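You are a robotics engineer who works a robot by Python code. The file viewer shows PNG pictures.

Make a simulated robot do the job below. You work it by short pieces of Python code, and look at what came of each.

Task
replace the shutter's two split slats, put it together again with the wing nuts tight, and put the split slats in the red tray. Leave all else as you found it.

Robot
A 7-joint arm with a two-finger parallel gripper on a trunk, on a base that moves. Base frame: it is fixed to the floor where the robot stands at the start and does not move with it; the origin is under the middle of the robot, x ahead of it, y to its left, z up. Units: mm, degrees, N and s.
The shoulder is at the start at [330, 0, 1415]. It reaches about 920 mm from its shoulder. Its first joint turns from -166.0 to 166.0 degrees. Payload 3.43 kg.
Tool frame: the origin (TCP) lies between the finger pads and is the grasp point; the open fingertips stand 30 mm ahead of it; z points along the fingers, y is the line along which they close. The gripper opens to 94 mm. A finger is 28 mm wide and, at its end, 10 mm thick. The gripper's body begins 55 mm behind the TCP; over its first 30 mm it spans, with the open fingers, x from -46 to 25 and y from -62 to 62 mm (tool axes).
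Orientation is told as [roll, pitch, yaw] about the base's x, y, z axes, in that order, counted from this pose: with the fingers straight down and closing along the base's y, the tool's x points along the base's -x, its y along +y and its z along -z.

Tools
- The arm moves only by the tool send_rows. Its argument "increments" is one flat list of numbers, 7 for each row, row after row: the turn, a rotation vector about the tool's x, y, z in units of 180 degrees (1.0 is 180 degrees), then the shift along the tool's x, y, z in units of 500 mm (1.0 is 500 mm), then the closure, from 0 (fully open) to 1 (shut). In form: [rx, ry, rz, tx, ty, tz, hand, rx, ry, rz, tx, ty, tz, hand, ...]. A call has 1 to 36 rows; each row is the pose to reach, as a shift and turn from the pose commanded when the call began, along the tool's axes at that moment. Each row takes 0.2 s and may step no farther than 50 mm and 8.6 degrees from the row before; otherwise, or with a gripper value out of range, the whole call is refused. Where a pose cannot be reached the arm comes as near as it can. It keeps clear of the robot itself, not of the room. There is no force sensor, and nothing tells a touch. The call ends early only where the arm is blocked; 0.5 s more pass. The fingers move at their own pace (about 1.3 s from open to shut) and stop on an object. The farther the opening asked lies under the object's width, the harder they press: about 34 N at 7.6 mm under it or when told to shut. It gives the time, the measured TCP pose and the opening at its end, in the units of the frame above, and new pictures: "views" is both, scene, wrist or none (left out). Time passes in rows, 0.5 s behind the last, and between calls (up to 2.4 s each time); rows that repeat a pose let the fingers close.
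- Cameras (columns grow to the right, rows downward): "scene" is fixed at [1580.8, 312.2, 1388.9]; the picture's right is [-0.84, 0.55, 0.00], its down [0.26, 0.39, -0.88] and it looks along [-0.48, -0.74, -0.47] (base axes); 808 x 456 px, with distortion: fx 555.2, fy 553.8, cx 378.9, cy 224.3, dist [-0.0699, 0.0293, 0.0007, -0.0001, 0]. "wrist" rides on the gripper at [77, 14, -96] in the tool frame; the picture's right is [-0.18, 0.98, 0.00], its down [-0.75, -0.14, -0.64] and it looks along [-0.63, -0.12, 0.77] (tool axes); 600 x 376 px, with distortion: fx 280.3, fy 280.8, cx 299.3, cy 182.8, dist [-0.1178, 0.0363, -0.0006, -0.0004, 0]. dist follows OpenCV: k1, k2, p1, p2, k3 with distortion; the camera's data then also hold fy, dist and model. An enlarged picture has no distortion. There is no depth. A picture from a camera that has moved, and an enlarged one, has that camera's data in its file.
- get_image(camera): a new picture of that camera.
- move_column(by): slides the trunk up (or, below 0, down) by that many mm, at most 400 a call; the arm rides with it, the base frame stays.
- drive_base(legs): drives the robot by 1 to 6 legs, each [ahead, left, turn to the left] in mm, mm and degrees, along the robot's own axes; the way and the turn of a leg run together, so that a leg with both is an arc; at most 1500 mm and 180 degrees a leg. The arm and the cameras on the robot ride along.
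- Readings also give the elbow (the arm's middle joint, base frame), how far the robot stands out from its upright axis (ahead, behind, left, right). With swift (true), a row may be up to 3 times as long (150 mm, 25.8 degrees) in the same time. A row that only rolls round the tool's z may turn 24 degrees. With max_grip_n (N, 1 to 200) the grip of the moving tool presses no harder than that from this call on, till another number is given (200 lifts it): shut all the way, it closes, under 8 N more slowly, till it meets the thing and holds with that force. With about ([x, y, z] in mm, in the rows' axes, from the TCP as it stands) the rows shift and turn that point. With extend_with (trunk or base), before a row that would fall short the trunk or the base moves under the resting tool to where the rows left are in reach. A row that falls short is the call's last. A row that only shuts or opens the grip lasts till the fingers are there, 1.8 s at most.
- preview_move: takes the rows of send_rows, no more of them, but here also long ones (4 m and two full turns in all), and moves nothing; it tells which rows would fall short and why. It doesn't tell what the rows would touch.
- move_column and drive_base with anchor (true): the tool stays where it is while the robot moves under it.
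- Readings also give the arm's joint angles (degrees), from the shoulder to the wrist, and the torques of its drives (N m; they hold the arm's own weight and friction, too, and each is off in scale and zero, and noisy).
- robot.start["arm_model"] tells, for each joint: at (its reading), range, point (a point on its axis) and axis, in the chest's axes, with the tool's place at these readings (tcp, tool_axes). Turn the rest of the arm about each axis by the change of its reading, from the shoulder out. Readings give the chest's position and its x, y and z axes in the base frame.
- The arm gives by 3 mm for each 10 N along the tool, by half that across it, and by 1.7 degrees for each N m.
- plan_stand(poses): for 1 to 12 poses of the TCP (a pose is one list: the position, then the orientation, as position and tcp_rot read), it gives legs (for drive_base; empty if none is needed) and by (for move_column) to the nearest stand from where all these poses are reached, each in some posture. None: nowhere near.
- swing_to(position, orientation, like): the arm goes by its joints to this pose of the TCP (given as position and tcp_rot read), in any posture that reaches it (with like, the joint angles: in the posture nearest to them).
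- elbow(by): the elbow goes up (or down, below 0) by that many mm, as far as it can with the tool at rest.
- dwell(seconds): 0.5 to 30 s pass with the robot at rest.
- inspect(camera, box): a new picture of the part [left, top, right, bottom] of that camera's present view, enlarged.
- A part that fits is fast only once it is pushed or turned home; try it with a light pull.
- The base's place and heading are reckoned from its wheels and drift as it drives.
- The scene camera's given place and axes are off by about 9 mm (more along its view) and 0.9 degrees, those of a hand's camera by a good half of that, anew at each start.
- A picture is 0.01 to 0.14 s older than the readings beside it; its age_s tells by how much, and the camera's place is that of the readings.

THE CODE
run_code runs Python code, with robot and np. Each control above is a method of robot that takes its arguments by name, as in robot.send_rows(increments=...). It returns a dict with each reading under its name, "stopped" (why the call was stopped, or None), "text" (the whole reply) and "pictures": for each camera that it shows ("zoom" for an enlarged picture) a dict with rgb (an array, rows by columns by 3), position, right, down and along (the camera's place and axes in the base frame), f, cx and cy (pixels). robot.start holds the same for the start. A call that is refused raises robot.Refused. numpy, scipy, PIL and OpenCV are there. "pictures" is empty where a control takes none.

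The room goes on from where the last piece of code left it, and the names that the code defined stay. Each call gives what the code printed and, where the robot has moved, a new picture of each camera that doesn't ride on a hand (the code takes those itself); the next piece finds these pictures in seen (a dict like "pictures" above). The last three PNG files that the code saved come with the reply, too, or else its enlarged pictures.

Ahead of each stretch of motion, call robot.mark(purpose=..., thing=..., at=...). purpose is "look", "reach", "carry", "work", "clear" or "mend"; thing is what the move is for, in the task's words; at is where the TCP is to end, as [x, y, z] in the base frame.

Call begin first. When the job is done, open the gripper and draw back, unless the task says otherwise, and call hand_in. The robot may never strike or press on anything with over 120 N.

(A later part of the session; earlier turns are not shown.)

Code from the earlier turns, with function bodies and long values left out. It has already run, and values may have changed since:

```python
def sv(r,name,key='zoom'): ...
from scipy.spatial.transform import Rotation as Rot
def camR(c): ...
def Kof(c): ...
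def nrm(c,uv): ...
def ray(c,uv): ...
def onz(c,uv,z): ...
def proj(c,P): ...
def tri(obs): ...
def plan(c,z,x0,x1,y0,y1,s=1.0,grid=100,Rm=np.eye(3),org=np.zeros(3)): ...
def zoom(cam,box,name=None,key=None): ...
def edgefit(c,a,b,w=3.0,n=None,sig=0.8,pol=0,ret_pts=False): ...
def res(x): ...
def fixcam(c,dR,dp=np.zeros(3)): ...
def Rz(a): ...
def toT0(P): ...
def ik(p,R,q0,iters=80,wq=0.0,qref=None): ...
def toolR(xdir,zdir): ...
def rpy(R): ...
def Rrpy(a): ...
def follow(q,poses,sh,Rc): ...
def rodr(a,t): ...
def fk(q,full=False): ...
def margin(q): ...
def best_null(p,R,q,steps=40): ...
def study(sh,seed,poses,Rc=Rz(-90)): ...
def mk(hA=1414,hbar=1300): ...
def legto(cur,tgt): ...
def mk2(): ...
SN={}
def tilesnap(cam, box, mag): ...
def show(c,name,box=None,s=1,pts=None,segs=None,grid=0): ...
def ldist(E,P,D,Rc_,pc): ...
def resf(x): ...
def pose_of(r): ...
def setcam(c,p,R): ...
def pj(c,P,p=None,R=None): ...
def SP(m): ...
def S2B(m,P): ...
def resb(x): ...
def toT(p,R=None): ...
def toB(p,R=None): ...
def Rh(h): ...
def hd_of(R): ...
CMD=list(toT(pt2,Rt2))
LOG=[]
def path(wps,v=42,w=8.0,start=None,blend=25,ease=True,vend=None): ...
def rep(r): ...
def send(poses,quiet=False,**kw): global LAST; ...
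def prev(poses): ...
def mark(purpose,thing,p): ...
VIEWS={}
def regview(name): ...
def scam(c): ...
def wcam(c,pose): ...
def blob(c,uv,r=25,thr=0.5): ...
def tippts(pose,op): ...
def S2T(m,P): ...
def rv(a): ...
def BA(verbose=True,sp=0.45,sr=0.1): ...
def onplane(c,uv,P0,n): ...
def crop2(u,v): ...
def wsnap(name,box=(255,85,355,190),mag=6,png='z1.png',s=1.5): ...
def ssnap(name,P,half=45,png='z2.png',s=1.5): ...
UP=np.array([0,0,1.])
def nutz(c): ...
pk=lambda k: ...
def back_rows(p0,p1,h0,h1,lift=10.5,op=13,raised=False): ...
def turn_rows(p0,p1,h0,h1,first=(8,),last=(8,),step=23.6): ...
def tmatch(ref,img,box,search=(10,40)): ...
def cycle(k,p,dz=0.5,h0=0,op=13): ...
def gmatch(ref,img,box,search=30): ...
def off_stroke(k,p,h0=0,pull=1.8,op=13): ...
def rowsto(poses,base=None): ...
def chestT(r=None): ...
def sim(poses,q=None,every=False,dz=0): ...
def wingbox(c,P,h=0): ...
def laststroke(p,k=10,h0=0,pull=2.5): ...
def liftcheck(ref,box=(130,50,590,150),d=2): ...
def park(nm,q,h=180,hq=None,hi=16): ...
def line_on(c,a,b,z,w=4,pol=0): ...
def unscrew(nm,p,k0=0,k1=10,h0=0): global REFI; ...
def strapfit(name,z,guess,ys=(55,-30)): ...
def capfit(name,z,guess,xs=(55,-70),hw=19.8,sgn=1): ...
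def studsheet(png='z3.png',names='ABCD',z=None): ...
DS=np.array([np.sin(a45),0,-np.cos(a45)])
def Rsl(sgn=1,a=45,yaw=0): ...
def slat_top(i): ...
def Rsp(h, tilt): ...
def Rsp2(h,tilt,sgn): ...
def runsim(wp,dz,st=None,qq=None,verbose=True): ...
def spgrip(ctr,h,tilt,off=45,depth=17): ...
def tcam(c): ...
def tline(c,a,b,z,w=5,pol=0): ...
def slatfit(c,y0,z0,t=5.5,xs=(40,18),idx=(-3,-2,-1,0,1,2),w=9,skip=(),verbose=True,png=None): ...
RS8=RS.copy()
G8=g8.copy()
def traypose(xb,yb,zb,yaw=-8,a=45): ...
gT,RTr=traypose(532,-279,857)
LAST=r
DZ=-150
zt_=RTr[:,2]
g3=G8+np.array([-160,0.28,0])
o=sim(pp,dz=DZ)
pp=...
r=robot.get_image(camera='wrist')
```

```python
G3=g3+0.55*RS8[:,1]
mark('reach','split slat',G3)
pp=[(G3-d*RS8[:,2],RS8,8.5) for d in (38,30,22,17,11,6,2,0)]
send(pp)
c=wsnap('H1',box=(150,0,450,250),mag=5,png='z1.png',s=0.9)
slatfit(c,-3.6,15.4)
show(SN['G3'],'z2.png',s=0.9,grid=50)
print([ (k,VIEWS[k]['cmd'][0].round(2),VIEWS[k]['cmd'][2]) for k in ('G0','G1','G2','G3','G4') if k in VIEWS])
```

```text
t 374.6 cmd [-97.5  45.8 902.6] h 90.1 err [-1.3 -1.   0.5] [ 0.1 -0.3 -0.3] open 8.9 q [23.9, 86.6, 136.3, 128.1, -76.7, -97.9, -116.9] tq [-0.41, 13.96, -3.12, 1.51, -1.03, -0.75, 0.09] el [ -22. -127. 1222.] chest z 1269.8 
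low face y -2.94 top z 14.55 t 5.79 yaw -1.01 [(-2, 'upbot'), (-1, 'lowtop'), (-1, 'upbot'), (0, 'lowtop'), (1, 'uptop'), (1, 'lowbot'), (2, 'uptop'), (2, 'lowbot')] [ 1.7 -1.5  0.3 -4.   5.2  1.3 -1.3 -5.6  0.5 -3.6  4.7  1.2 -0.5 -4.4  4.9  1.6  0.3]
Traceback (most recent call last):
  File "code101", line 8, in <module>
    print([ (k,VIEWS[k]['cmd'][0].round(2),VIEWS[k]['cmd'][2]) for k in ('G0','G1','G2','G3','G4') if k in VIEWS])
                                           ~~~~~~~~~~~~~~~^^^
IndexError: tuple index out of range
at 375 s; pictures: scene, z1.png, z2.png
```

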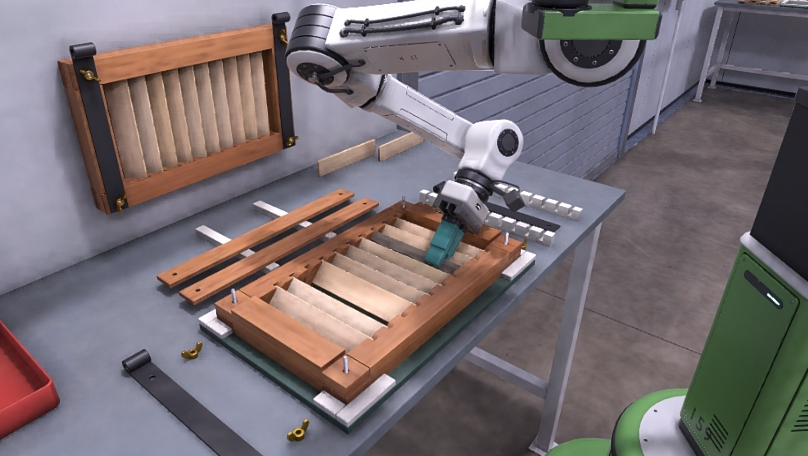

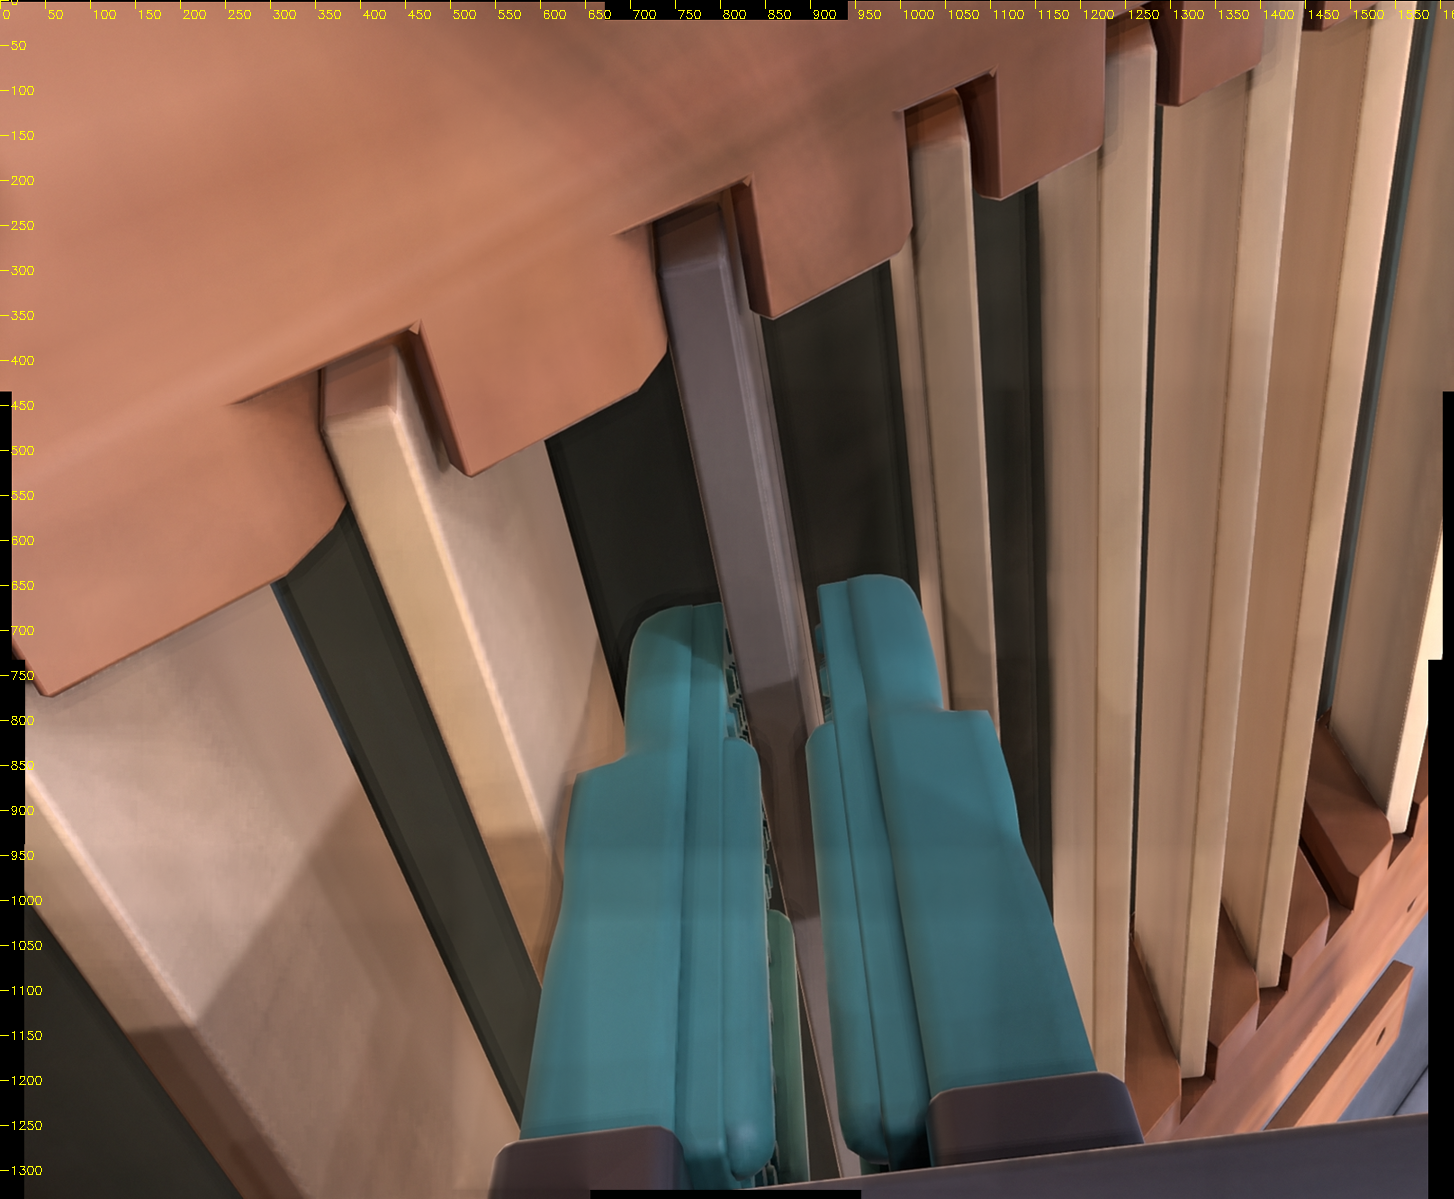

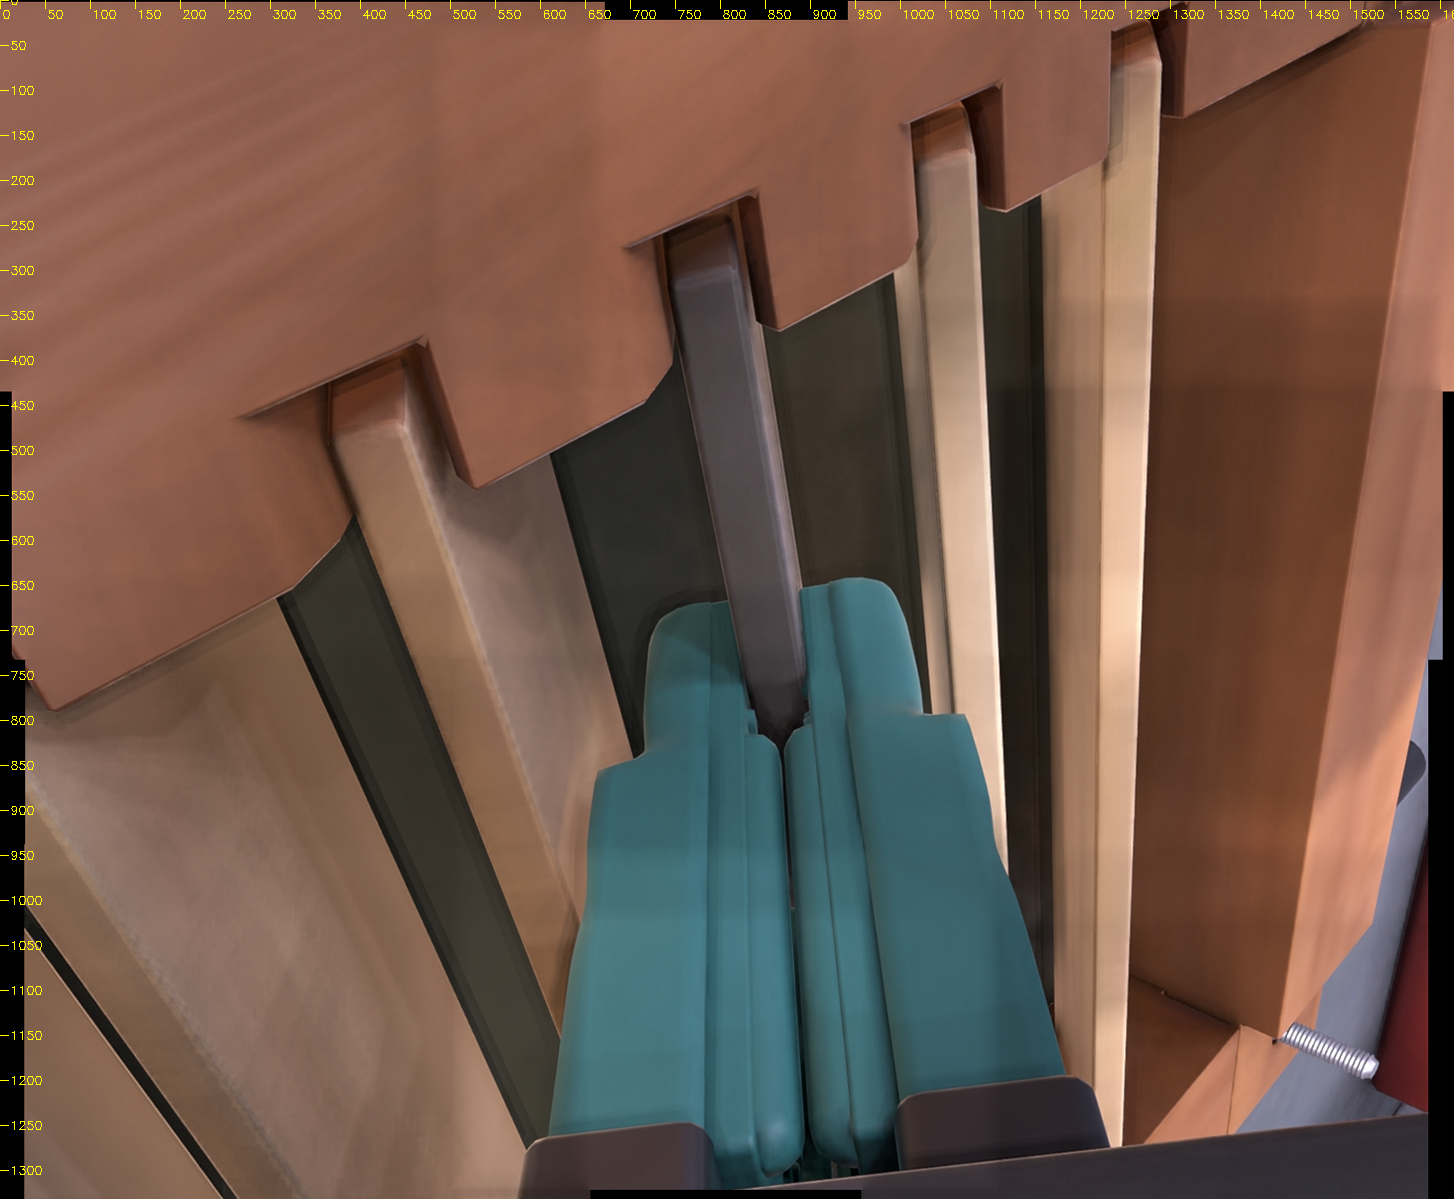

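```python
mark('reach','split slat',G3)
send([(G3,RS8,0)])
c=wsnap('H3',box=(150,0,450,250),mag=5,png=None); SN['sH3']=tilesnap('scene',[360,200,500,300],5)
mark('carry','split slat',G3-46*RS8[:,2])
send([(G3-d*RS8[:,2],RS8,0) for d in (3,9,18,28,38,46)])
c=wsnap('H4',box=(150,0,450,250),mag=5,png='z1.png',s=0.9); SN['sH4']=tilesnap('scene',[360,180,500,300],5); show(SN['sH4'],'z2.png',s=1.6,grid=50)
show(SN['G4'],'z3.png',s=0.9,grid=50)
```

```text
t 375.3 cmd [-97.5  45.8 902.6] h 90.1 err [-1.1 -1.3  0.2] [ 0.2 -0.2  0.2] open 4.7 q [23.7, 86.6, 136.2, 127.9, -76.9, -97.8, -116.8] tq [0.56, 13.79, -3.25, 1.33, -1.15, -0.65, 0.1] el [ -21. -130. 1220.] chest z 1269.9 
t 376.9 cmd [-130.    45.8  935.1] h 90.1 err [-0.7 -1.3  2.1] [ 0.1 -0.2  0.2] open 4.7 q [27.0, 88.4, 130.1, 128.9, -83.6, -100.5, -118.7] tq [-0.52, 14.74, -4.42, 1.19, -1.23, -0.93, 0.11] el [ -47. -136. 1233.] chest z 1270.0
at 377 s; pictures: scene, z1.png, z2.png, z3.png
```

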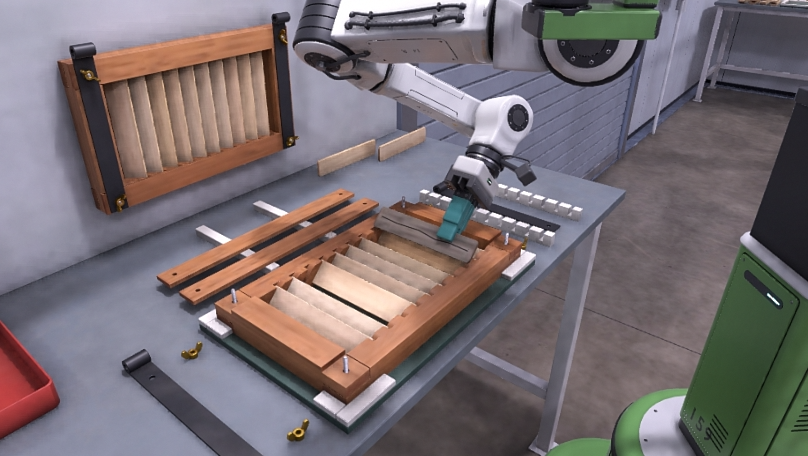

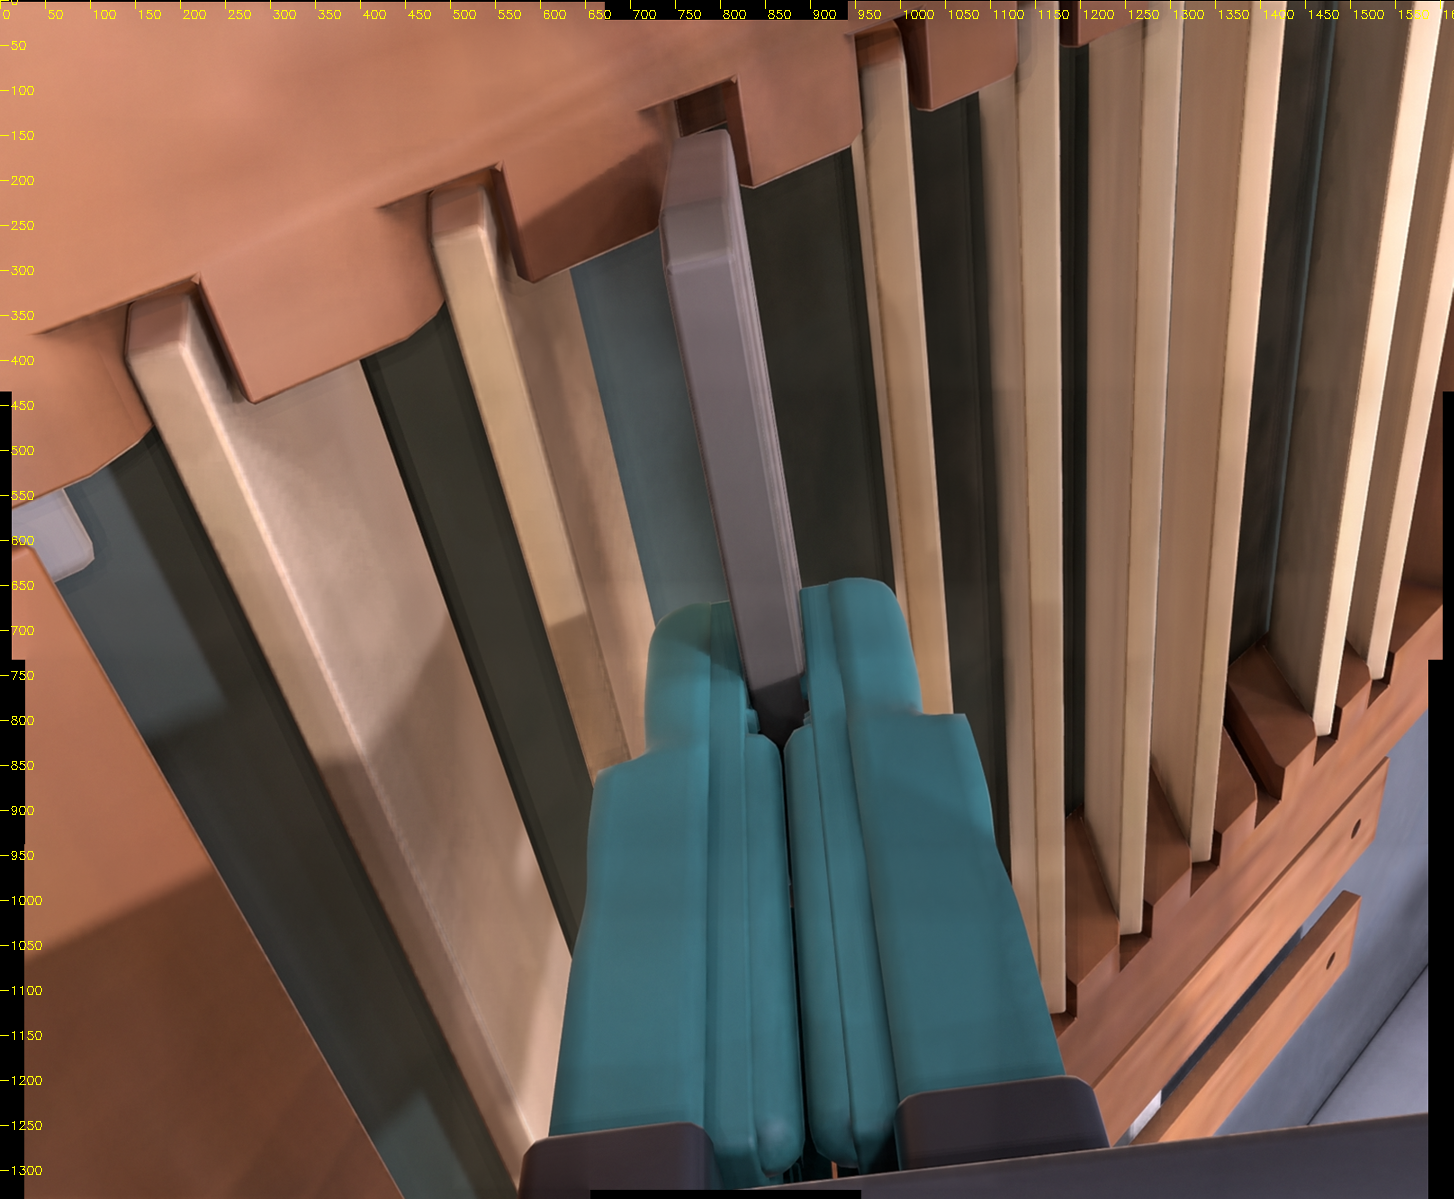

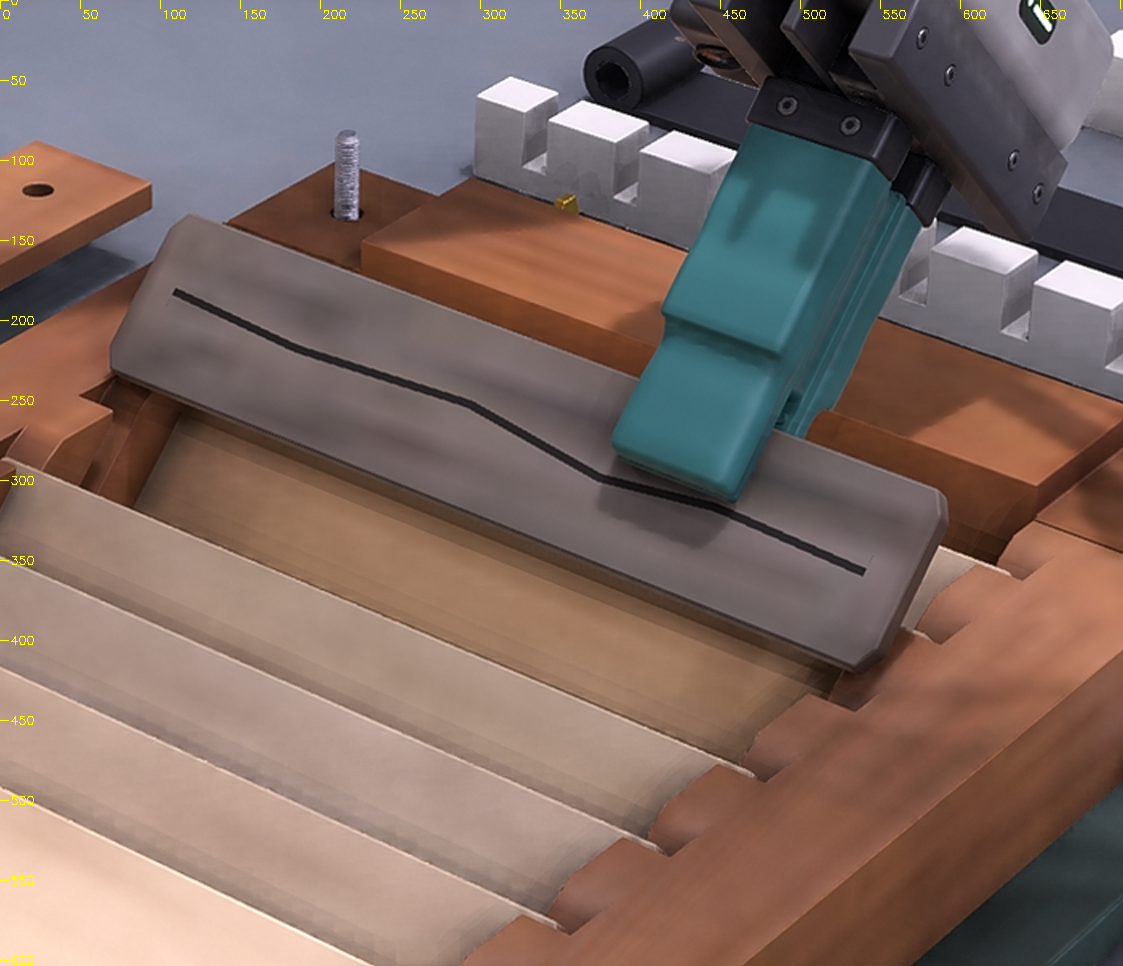

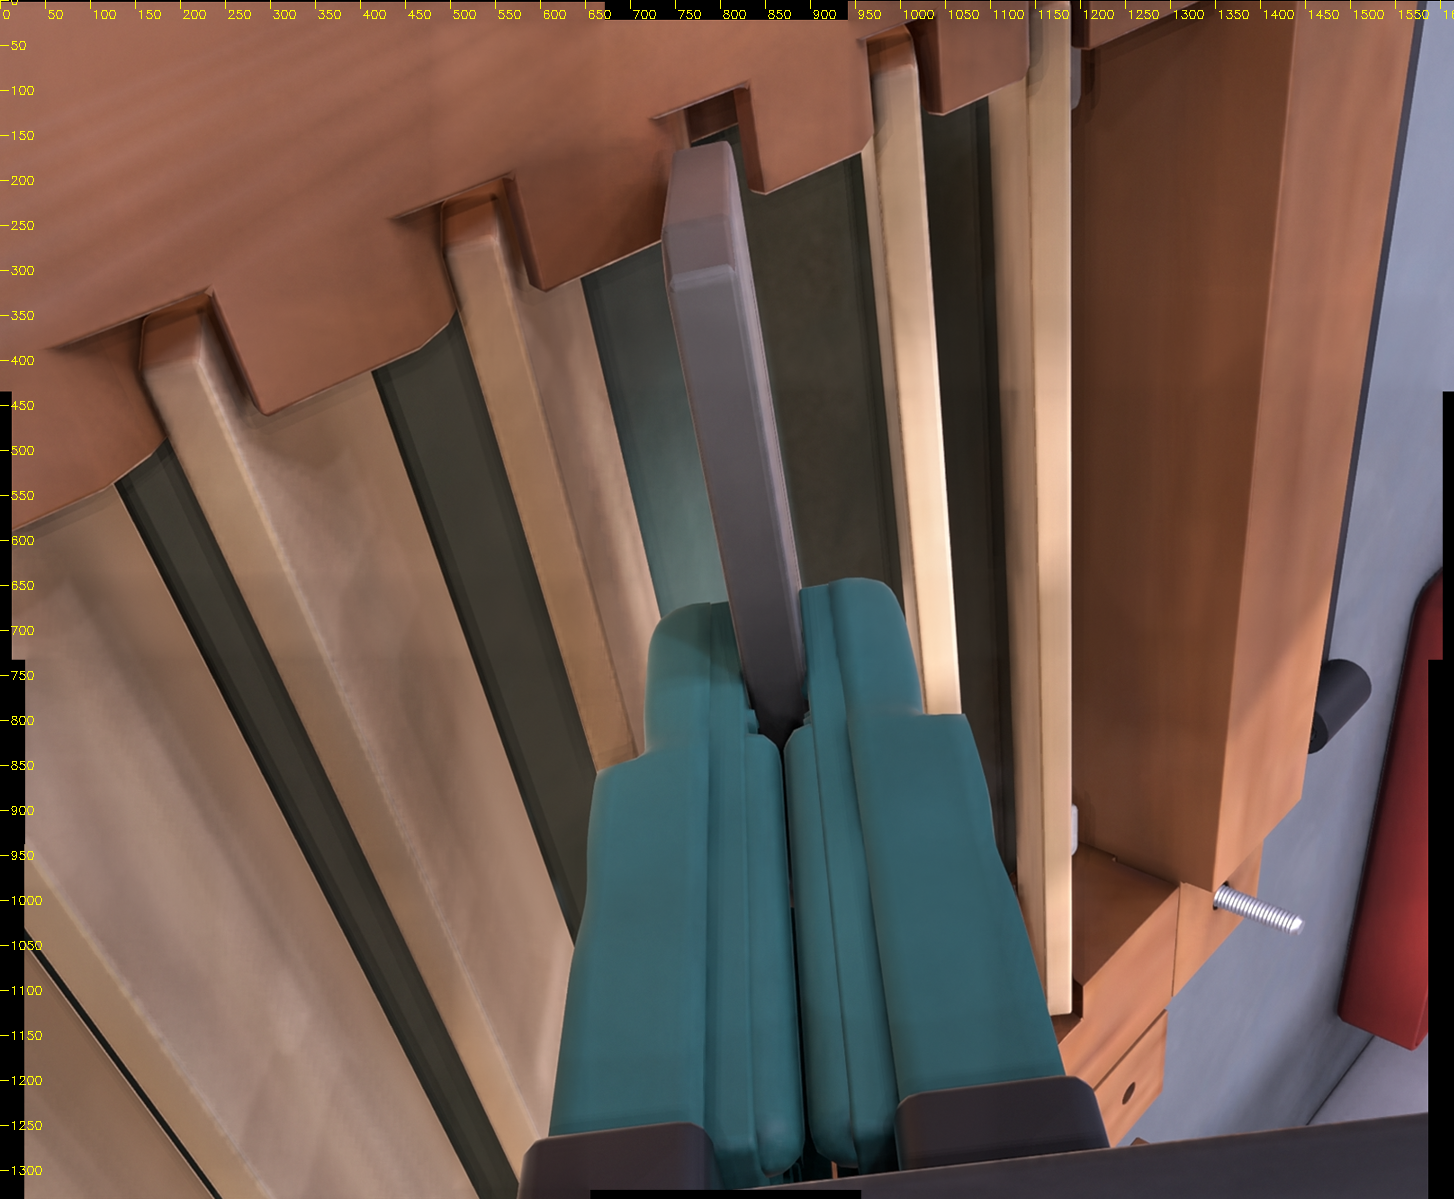

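```python
for L in LOG[-16:]:
    print(L[0].round(1),Rot.from_matrix(L[1]).as_euler('xyz',degrees=True).round(1),L[2],L[3]['clock'],L[3]['joint angles'],L[3]['chest position'][2])
show(SN['R2'],'z1.png',s=0.8,grid=100); show(SN['sR2'],'z2.png',s=1.2,grid=50); show(SN['R1'],'z3.png',s=0.8,grid=100)
print(traypose(532,-279,857)[0],traypose(517,-279,862)[0])
```

```text
[  3.9 110.6 943.7] [180.    0.   -0.2] 48.0 340.4 [-71.8, 70.3, 136.1, 132.7, -42.7, -74.5, 55.8] 1414.4
[  3.9 111.1 927.7] [180.    0.   -0.1] 0 341.9 [-72.2, 68.8, 137.4, 130.4, -41.3, -73.3, 56.8] 1415.7
[  3.9 111.1 955.7] [180.    0.   -0.1] 0 343.6 [-72.0, 71.1, 134.9, 134.4, -44.0, -75.6, 55.7] 1415.7
[   3.9 -207.   895. ] [180.    0.   -0.1] 0.0 347.3 [-24.3, 54.8, 99.0, 80.1, -56.1, -77.1, 69.5] 1415.5
[   3.9 -207.   925. ] [180.    0.   -0.1] 48 348.9 [-24.9, 57.6, 98.7, 84.2, -58.2, -79.7, 67.4] 1414.8
[ 26.5  45.5 939. ] [135.    0.   89.9] 8.5 352.8 [-26.6, 64.8, 137.2, 123.4, -28.4, -114.6, -73.7] 1415.1
[ 43.5  45.5 919.3] [135.    0.   89.9] 8.5 353.9 [-28.0, 65.0, 139.1, 120.0, -26.8, -110.5, -72.6] 1415.1
[ 62.1  45.5 902.2] [135.    0.2  90.1] 8.5 355.6 [-29.2, 65.4, 141.0, 117.0, -25.0, -106.7, -71.7] 1415.1
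[ 62.1  45.5 902.2] [135.    0.2  90.1] 0 356.6 [-29.1, 65.4, 141.0, 116.9, -25.0, -106.8, -71.7] 1415.1
[ 29.6  45.5 934.7] [135.    0.2  90.1] 0 358.6 [-26.5, 64.5, 137.4, 122.4, -28.0, -114.1, -73.9] 1414.7
[ 499.8 -229.  1045.9] [135.   0.  82.] 0.0 362.7 [-21.9, 81.8, 117.9, 32.4, -62.0, -46.0, 13.6] 1416.2
[ 457.7 -223.1  953.3] [135.   0.  82.] 20 367.8 [-28.0, 92.4, 119.6, 56.0, -59.5, -55.6, 1.1] 1263.8
[-129.    45.8  933.3] [135.    0.2  90.1] 8.5 372.7 [27.5, 88.3, 130.8, 128.7, -83.2, -100.1, -118.7] 1269.9
[-97.5  45.8 902.6] [135.    0.2  90.1] 8.5 374.6 [23.9, 86.6, 136.3, 128.1, -76.7, -97.9, -116.9] 1269.8
[-97.5  45.8 902.6] [135.    0.2  90.1] 0 375.3 [23.7, 86.6, 136.2, 127.9, -76.9, -97.8, -116.8] 1269.9
[-130.    45.8  935.1] [135.    0.2  90.1] 0 376.9 [27.0, 88.4, 130.1, 128.9, -83.6, -100.5, -118.7] 1270.0
[ 499.75  -229.025  895.891] [ 484.75  -229.025  900.891]
at 377 s; pictures: z1.png, z2.png, z3.png
```

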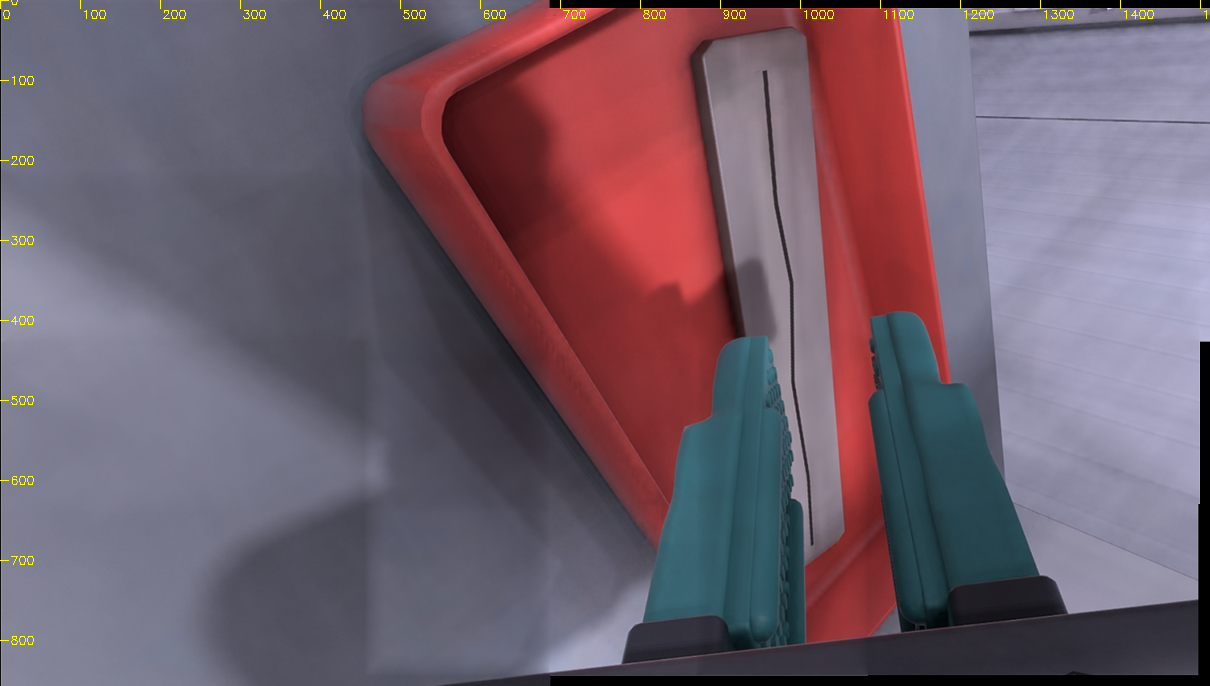

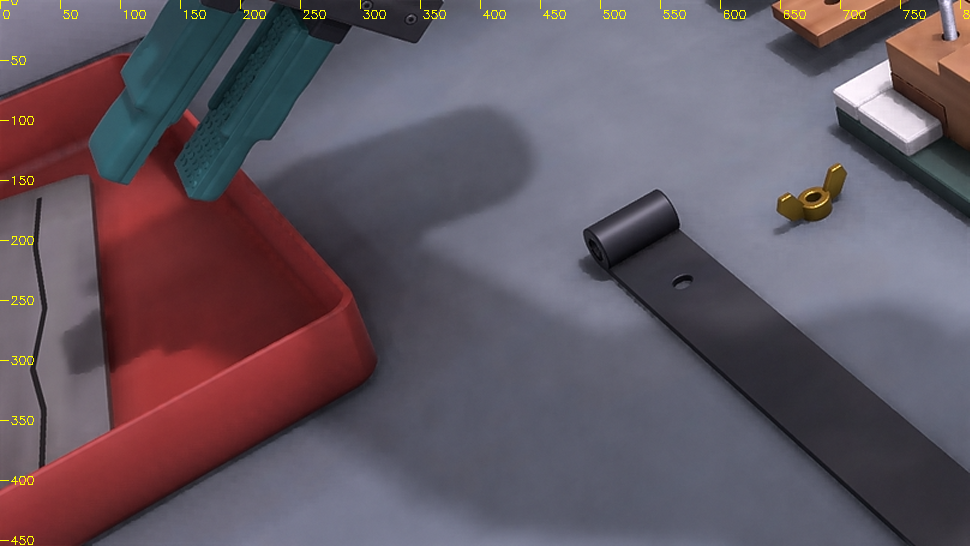

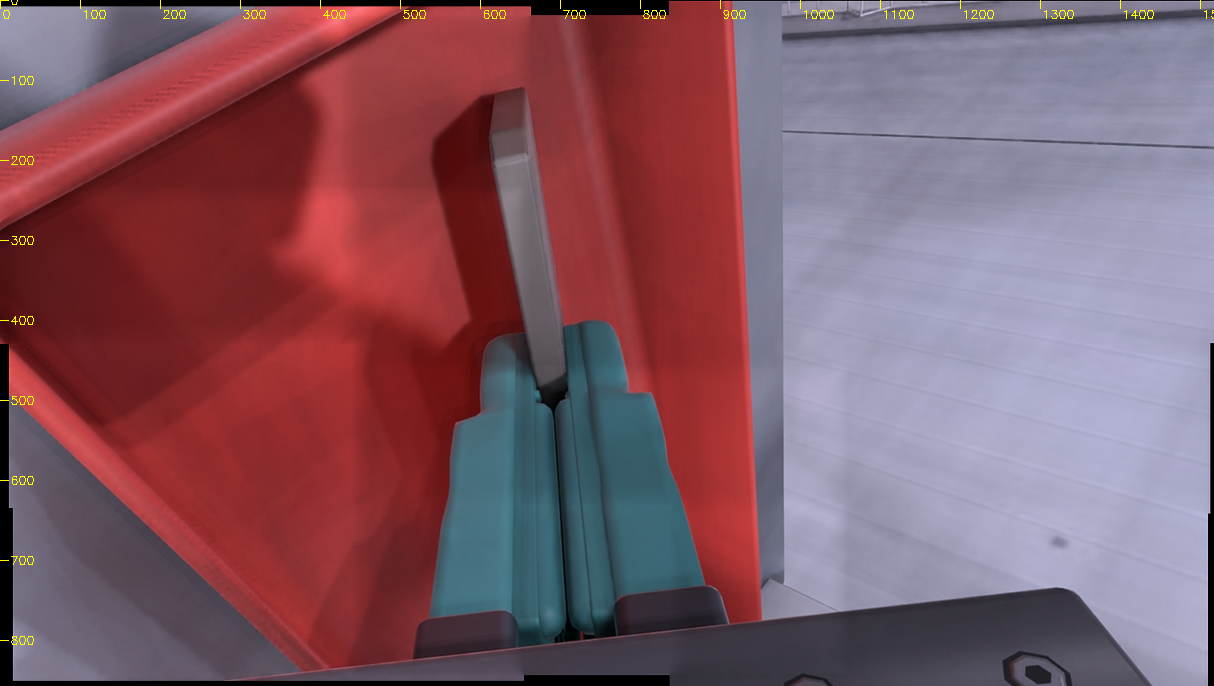

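```python
c=wcam(SN['R2'],VIEWS['R2']['cmd'])
print(onz(c,np.array([[703,58],[712,40],[795,27],[806,38],[843,533],[757,335],[805,566]])/0.8,858.4).round(1))
print('rim',onz(c,np.array([[441,125],[445,150],[668,505],[455,95],[612,9]])/0.8,887.7).round(1))
pT,RTy=traypose(514,-279,858,yaw=-8)
pp=path([(CMD[0]-14*RS8[:,2]+25*UP,RS8,0,22),([230,-90,1000],Rsl(1,45,-4),0),(pT+[-22,0,75],RTy,0),(pT+12*UP,RTy,0,22),(pT,RTy,0,8)],blend=40)
prev(pp)
for (q,ok,el),p_ in zip(sim(pp,dz=DZ),pp): print(p_[0].round(0),q.round(0),ok,el.round(0))
```

```text
[[ 528.8 -179.8  858.4]
 [ 533.4 -177.3  858.4]
 [ 563.2 -185.1  858.4]
 [ 566.4 -189.1  858.4]
 [ 518.4 -372.4  858.4]
 [ 513.4 -258.3  858.4]
 [ 493.6 -368.3  858.4]]
rim [[ 449.6 -160.6  887.7]
 [ 447.8 -164.1  887.7]
 [ 447.5 -261.3  887.7]
 [ 454.5 -157.8  887.7]
 [ 490.6 -157.4  887.7]]
24 rows: every row is in reach
[-133.   46.  946.] [  27.   90.  128.  131.  -85. -101. -119.] True [ -45. -135. 1240.]
[-133.   44.  964.] [  26.   92.  126.  132.  -88. -102. -119.] True [ -41. -135. 1254.]
[-109.   34.  973.] [  22.   95.  127.  134.  -86. -101. -116.] True [ -13. -129. 1273.]
[-71.  21. 976.] [  15.   99.  129.  136.  -82. -100. -109.] True [  28. -114. 1297.]
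[-33.   7. 979.] [   9.  103.  131.  137.  -78.  -97. -103.] True [  65.  -93. 1323.]
[  4.  -7. 982.] [  3. 107. 132. 136. -74. -94. -95.] True [  96.  -67. 1349.]
[ 42. -21. 985.] [ -3. 111. 134. 135. -71. -90. -88.] True [ 121.  -40. 1373.]
[ 79. -35. 988.] [ -8. 114. 135. 133. -68. -86. -81.] True [ 139.  -14. 1393.]
[117. -49. 991.] [-12. 117. 136. 130. -66. -81. -74.] True [ 152.   10. 1410.]
[155. -62. 994.] [-16. 119. 137. 126. -64. -76. -67.] True [ 161.   31. 1422.]
[192. -76. 997.] [-19. 120. 138. 121. -64. -71. -61.] True [ 169.   47. 1429.]
[229. -92. 998.] [-21. 121. 139. 116. -63. -67. -55.] True [ 175.   59. 1430.]
[ 264. -111.  996.] [-22. 120. 140. 109. -64. -63. -48.] True [ 181.   63. 1424.]
[ 298. -131.  992.] [-23. 118. 141. 102. -65. -59. -42.] True [ 188.   63. 1412.]
[ 333. -152.  987.] [-23. 115. 142.  93. -66. -56. -35.] True [ 193.   62. 1397.]
[ 367. -173.  983.] [-23. 112. 142.  84. -69. -53. -27.] True [ 199.   58. 1379.]
[ 401. -194.  979.] [-22. 109. 142.  75. -72. -50. -19.] True [ 203.   53. 1357.]
[ 435. -214.  975.] [-22. 105. 141.  63. -75. -47.  -9.] True [ 206.   47. 1330.]
[ 458. -226.  964.] [-21. 100. 140.  54. -78. -46.  -2.] True [ 207.   40. 1302.]
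[ 469. -229.  946.] [-20.  97. 140.  49. -78. -44.   1.] True [ 206.   35. 1280.]
[ 476. -229.  926.] [-19.  94. 140.  45. -78. -43.   2.] True [ 204.   32. 1259.]
[ 481. -229.  910.] [-19.  91. 140.  41. -78. -42.   4.] True [ 201.   29. 1241.]
[ 482. -229.  900.] [-18.  89. 140.  39. -78. -41.   5.] True [ 199.   27. 1231.]
[ 482. -229.  897.] [-18.  89. 140.  38. -78. -41.   5.] True [ 198.   26. 1228.]
at 377 s; pictures: scene
```

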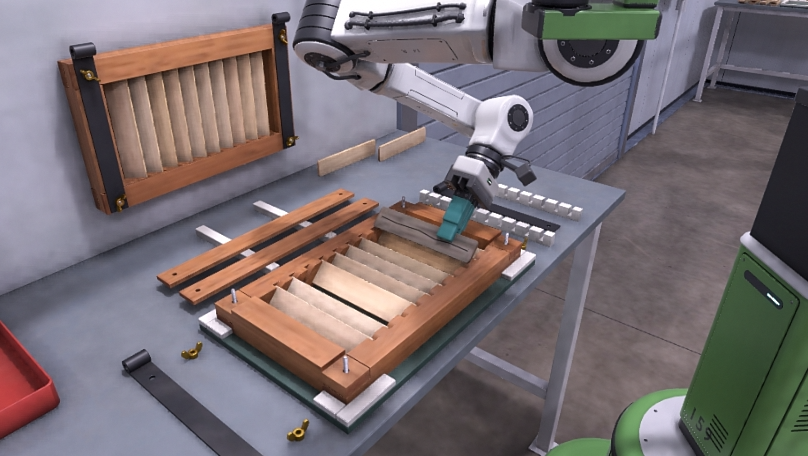

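```python
pT,RTy=traypose(526,-279,863.5,yaw=-11)
pp=path([(CMD[0]-14*RS8[:,2]+25*UP,RS8,0,22),([230,-90,1000],Rsl(1,45,-5),0),(pT+[-25,0,72],RTy,0),(pT+12*UP,RTy,0,22),(pT,RTy,0,8)],blend=40)
prev(pp)
mark('carry','split slat',pT); send(pp)
wsnap('R3',box=(100,0,500,280),mag=3,png='z1.png',s=0.8); SN['sR3']=tilesnap('scene',[0,280,200,456],4); show(SN['sR3'],'z2.png',s=1.0)
```

```text
24 rows: every row is in reach
t 382.2 cmd [ 496.4 -227.4  902.4] h 79.0 err [-0.5 -0.6  0.9] [ 0.2 -0.2  0.2] open 4.7 q [-24.4, 82.2, 116.1, 37.0, -58.8, -45.9, 13.8] tq [0.1, 26.29, -4.22, -3.23, -0.13, 0.12, 0.12] el [ 211.   53. 1206.] chest z 1270.4
at 382 s; pictures: scene, z1.png, z2.png
```

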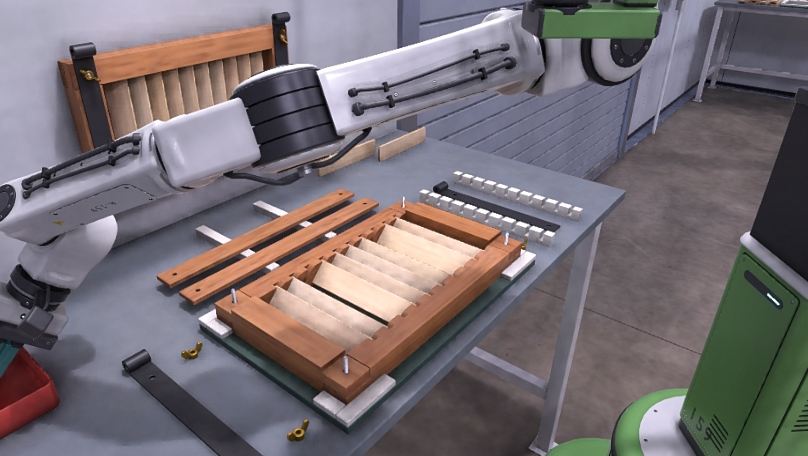

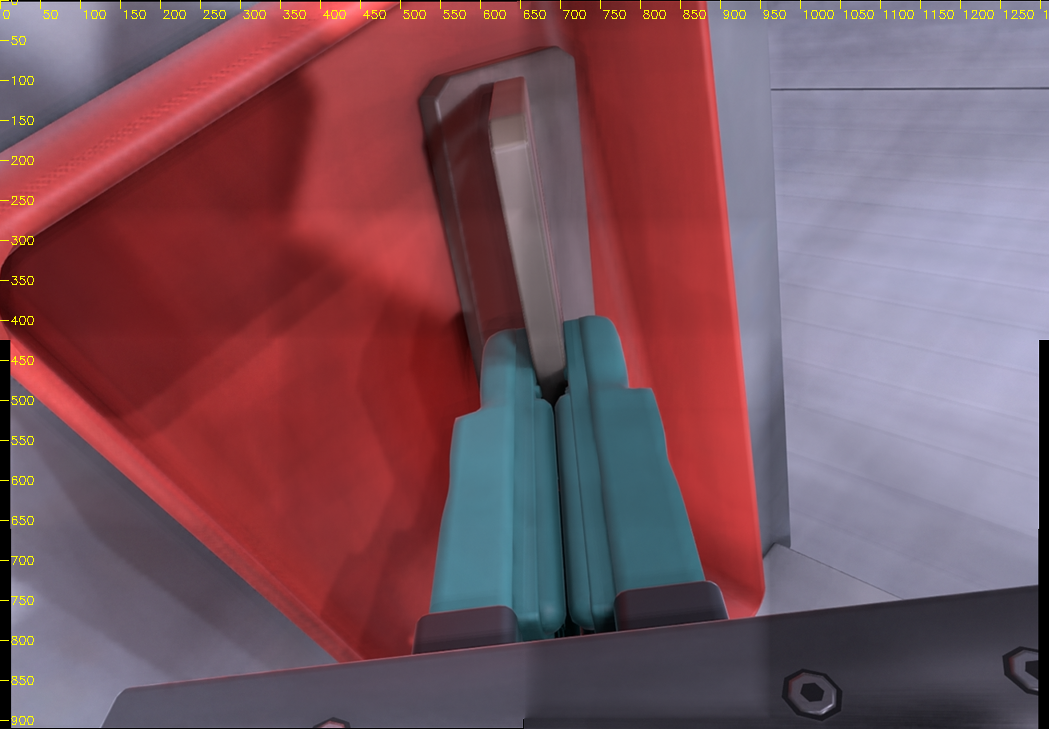

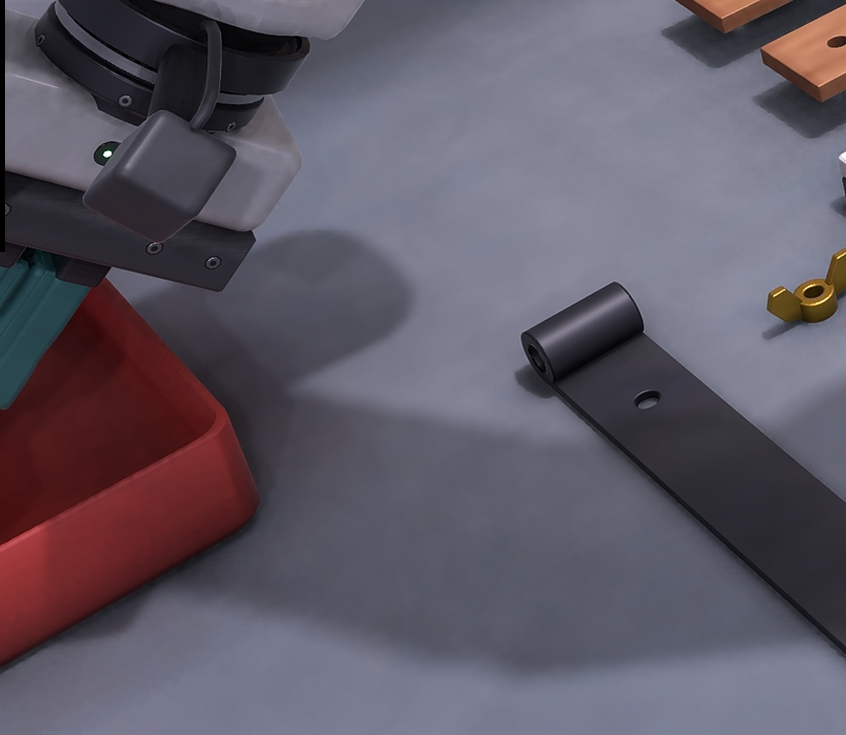

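```python
z_=RTy[:,2]
pq=pT-60*z_+15*UP
mark('clear','split slat',pq)
send([(pT,RTy,18),(pT-6*z_,RTy,19),(pT-18*z_,RTy,20),(pT-36*z_+4*UP,RTy,20),(pT-52*z_+11*UP,RTy,20),(pq,RTy,20)])
wsnap('R4',box=(50,0,500,280),mag=3,png='z1.png',s=0.8); SN['sR4']=tilesnap('scene',[0,280,200,456],4); show(SN['sR4'],'z2.png',s=1.0)
SN['ssp']=tilesnap('scene',[305,115,440,190],6); show(SN['ssp'],'z3.png',s=1.8,grid=50)
```

```text
t 384.3 cmd [ 454.8 -219.3  959.8] h 79.0 err [-0.3  0.7  1.9] [-0.1 -0.3  0.1] open 19.9 q [-29.9, 93.3, 119.7, 59.5, -58.4, -54.1, 1.5] tq [0.7, 23.54, -6.1, -4.8, -0.05, -0.06, 0.13] el [ 233.   81. 1270.] chest z 1267.8
at 384 s; pictures: scene, z1.png, z2.png, z3.png
```

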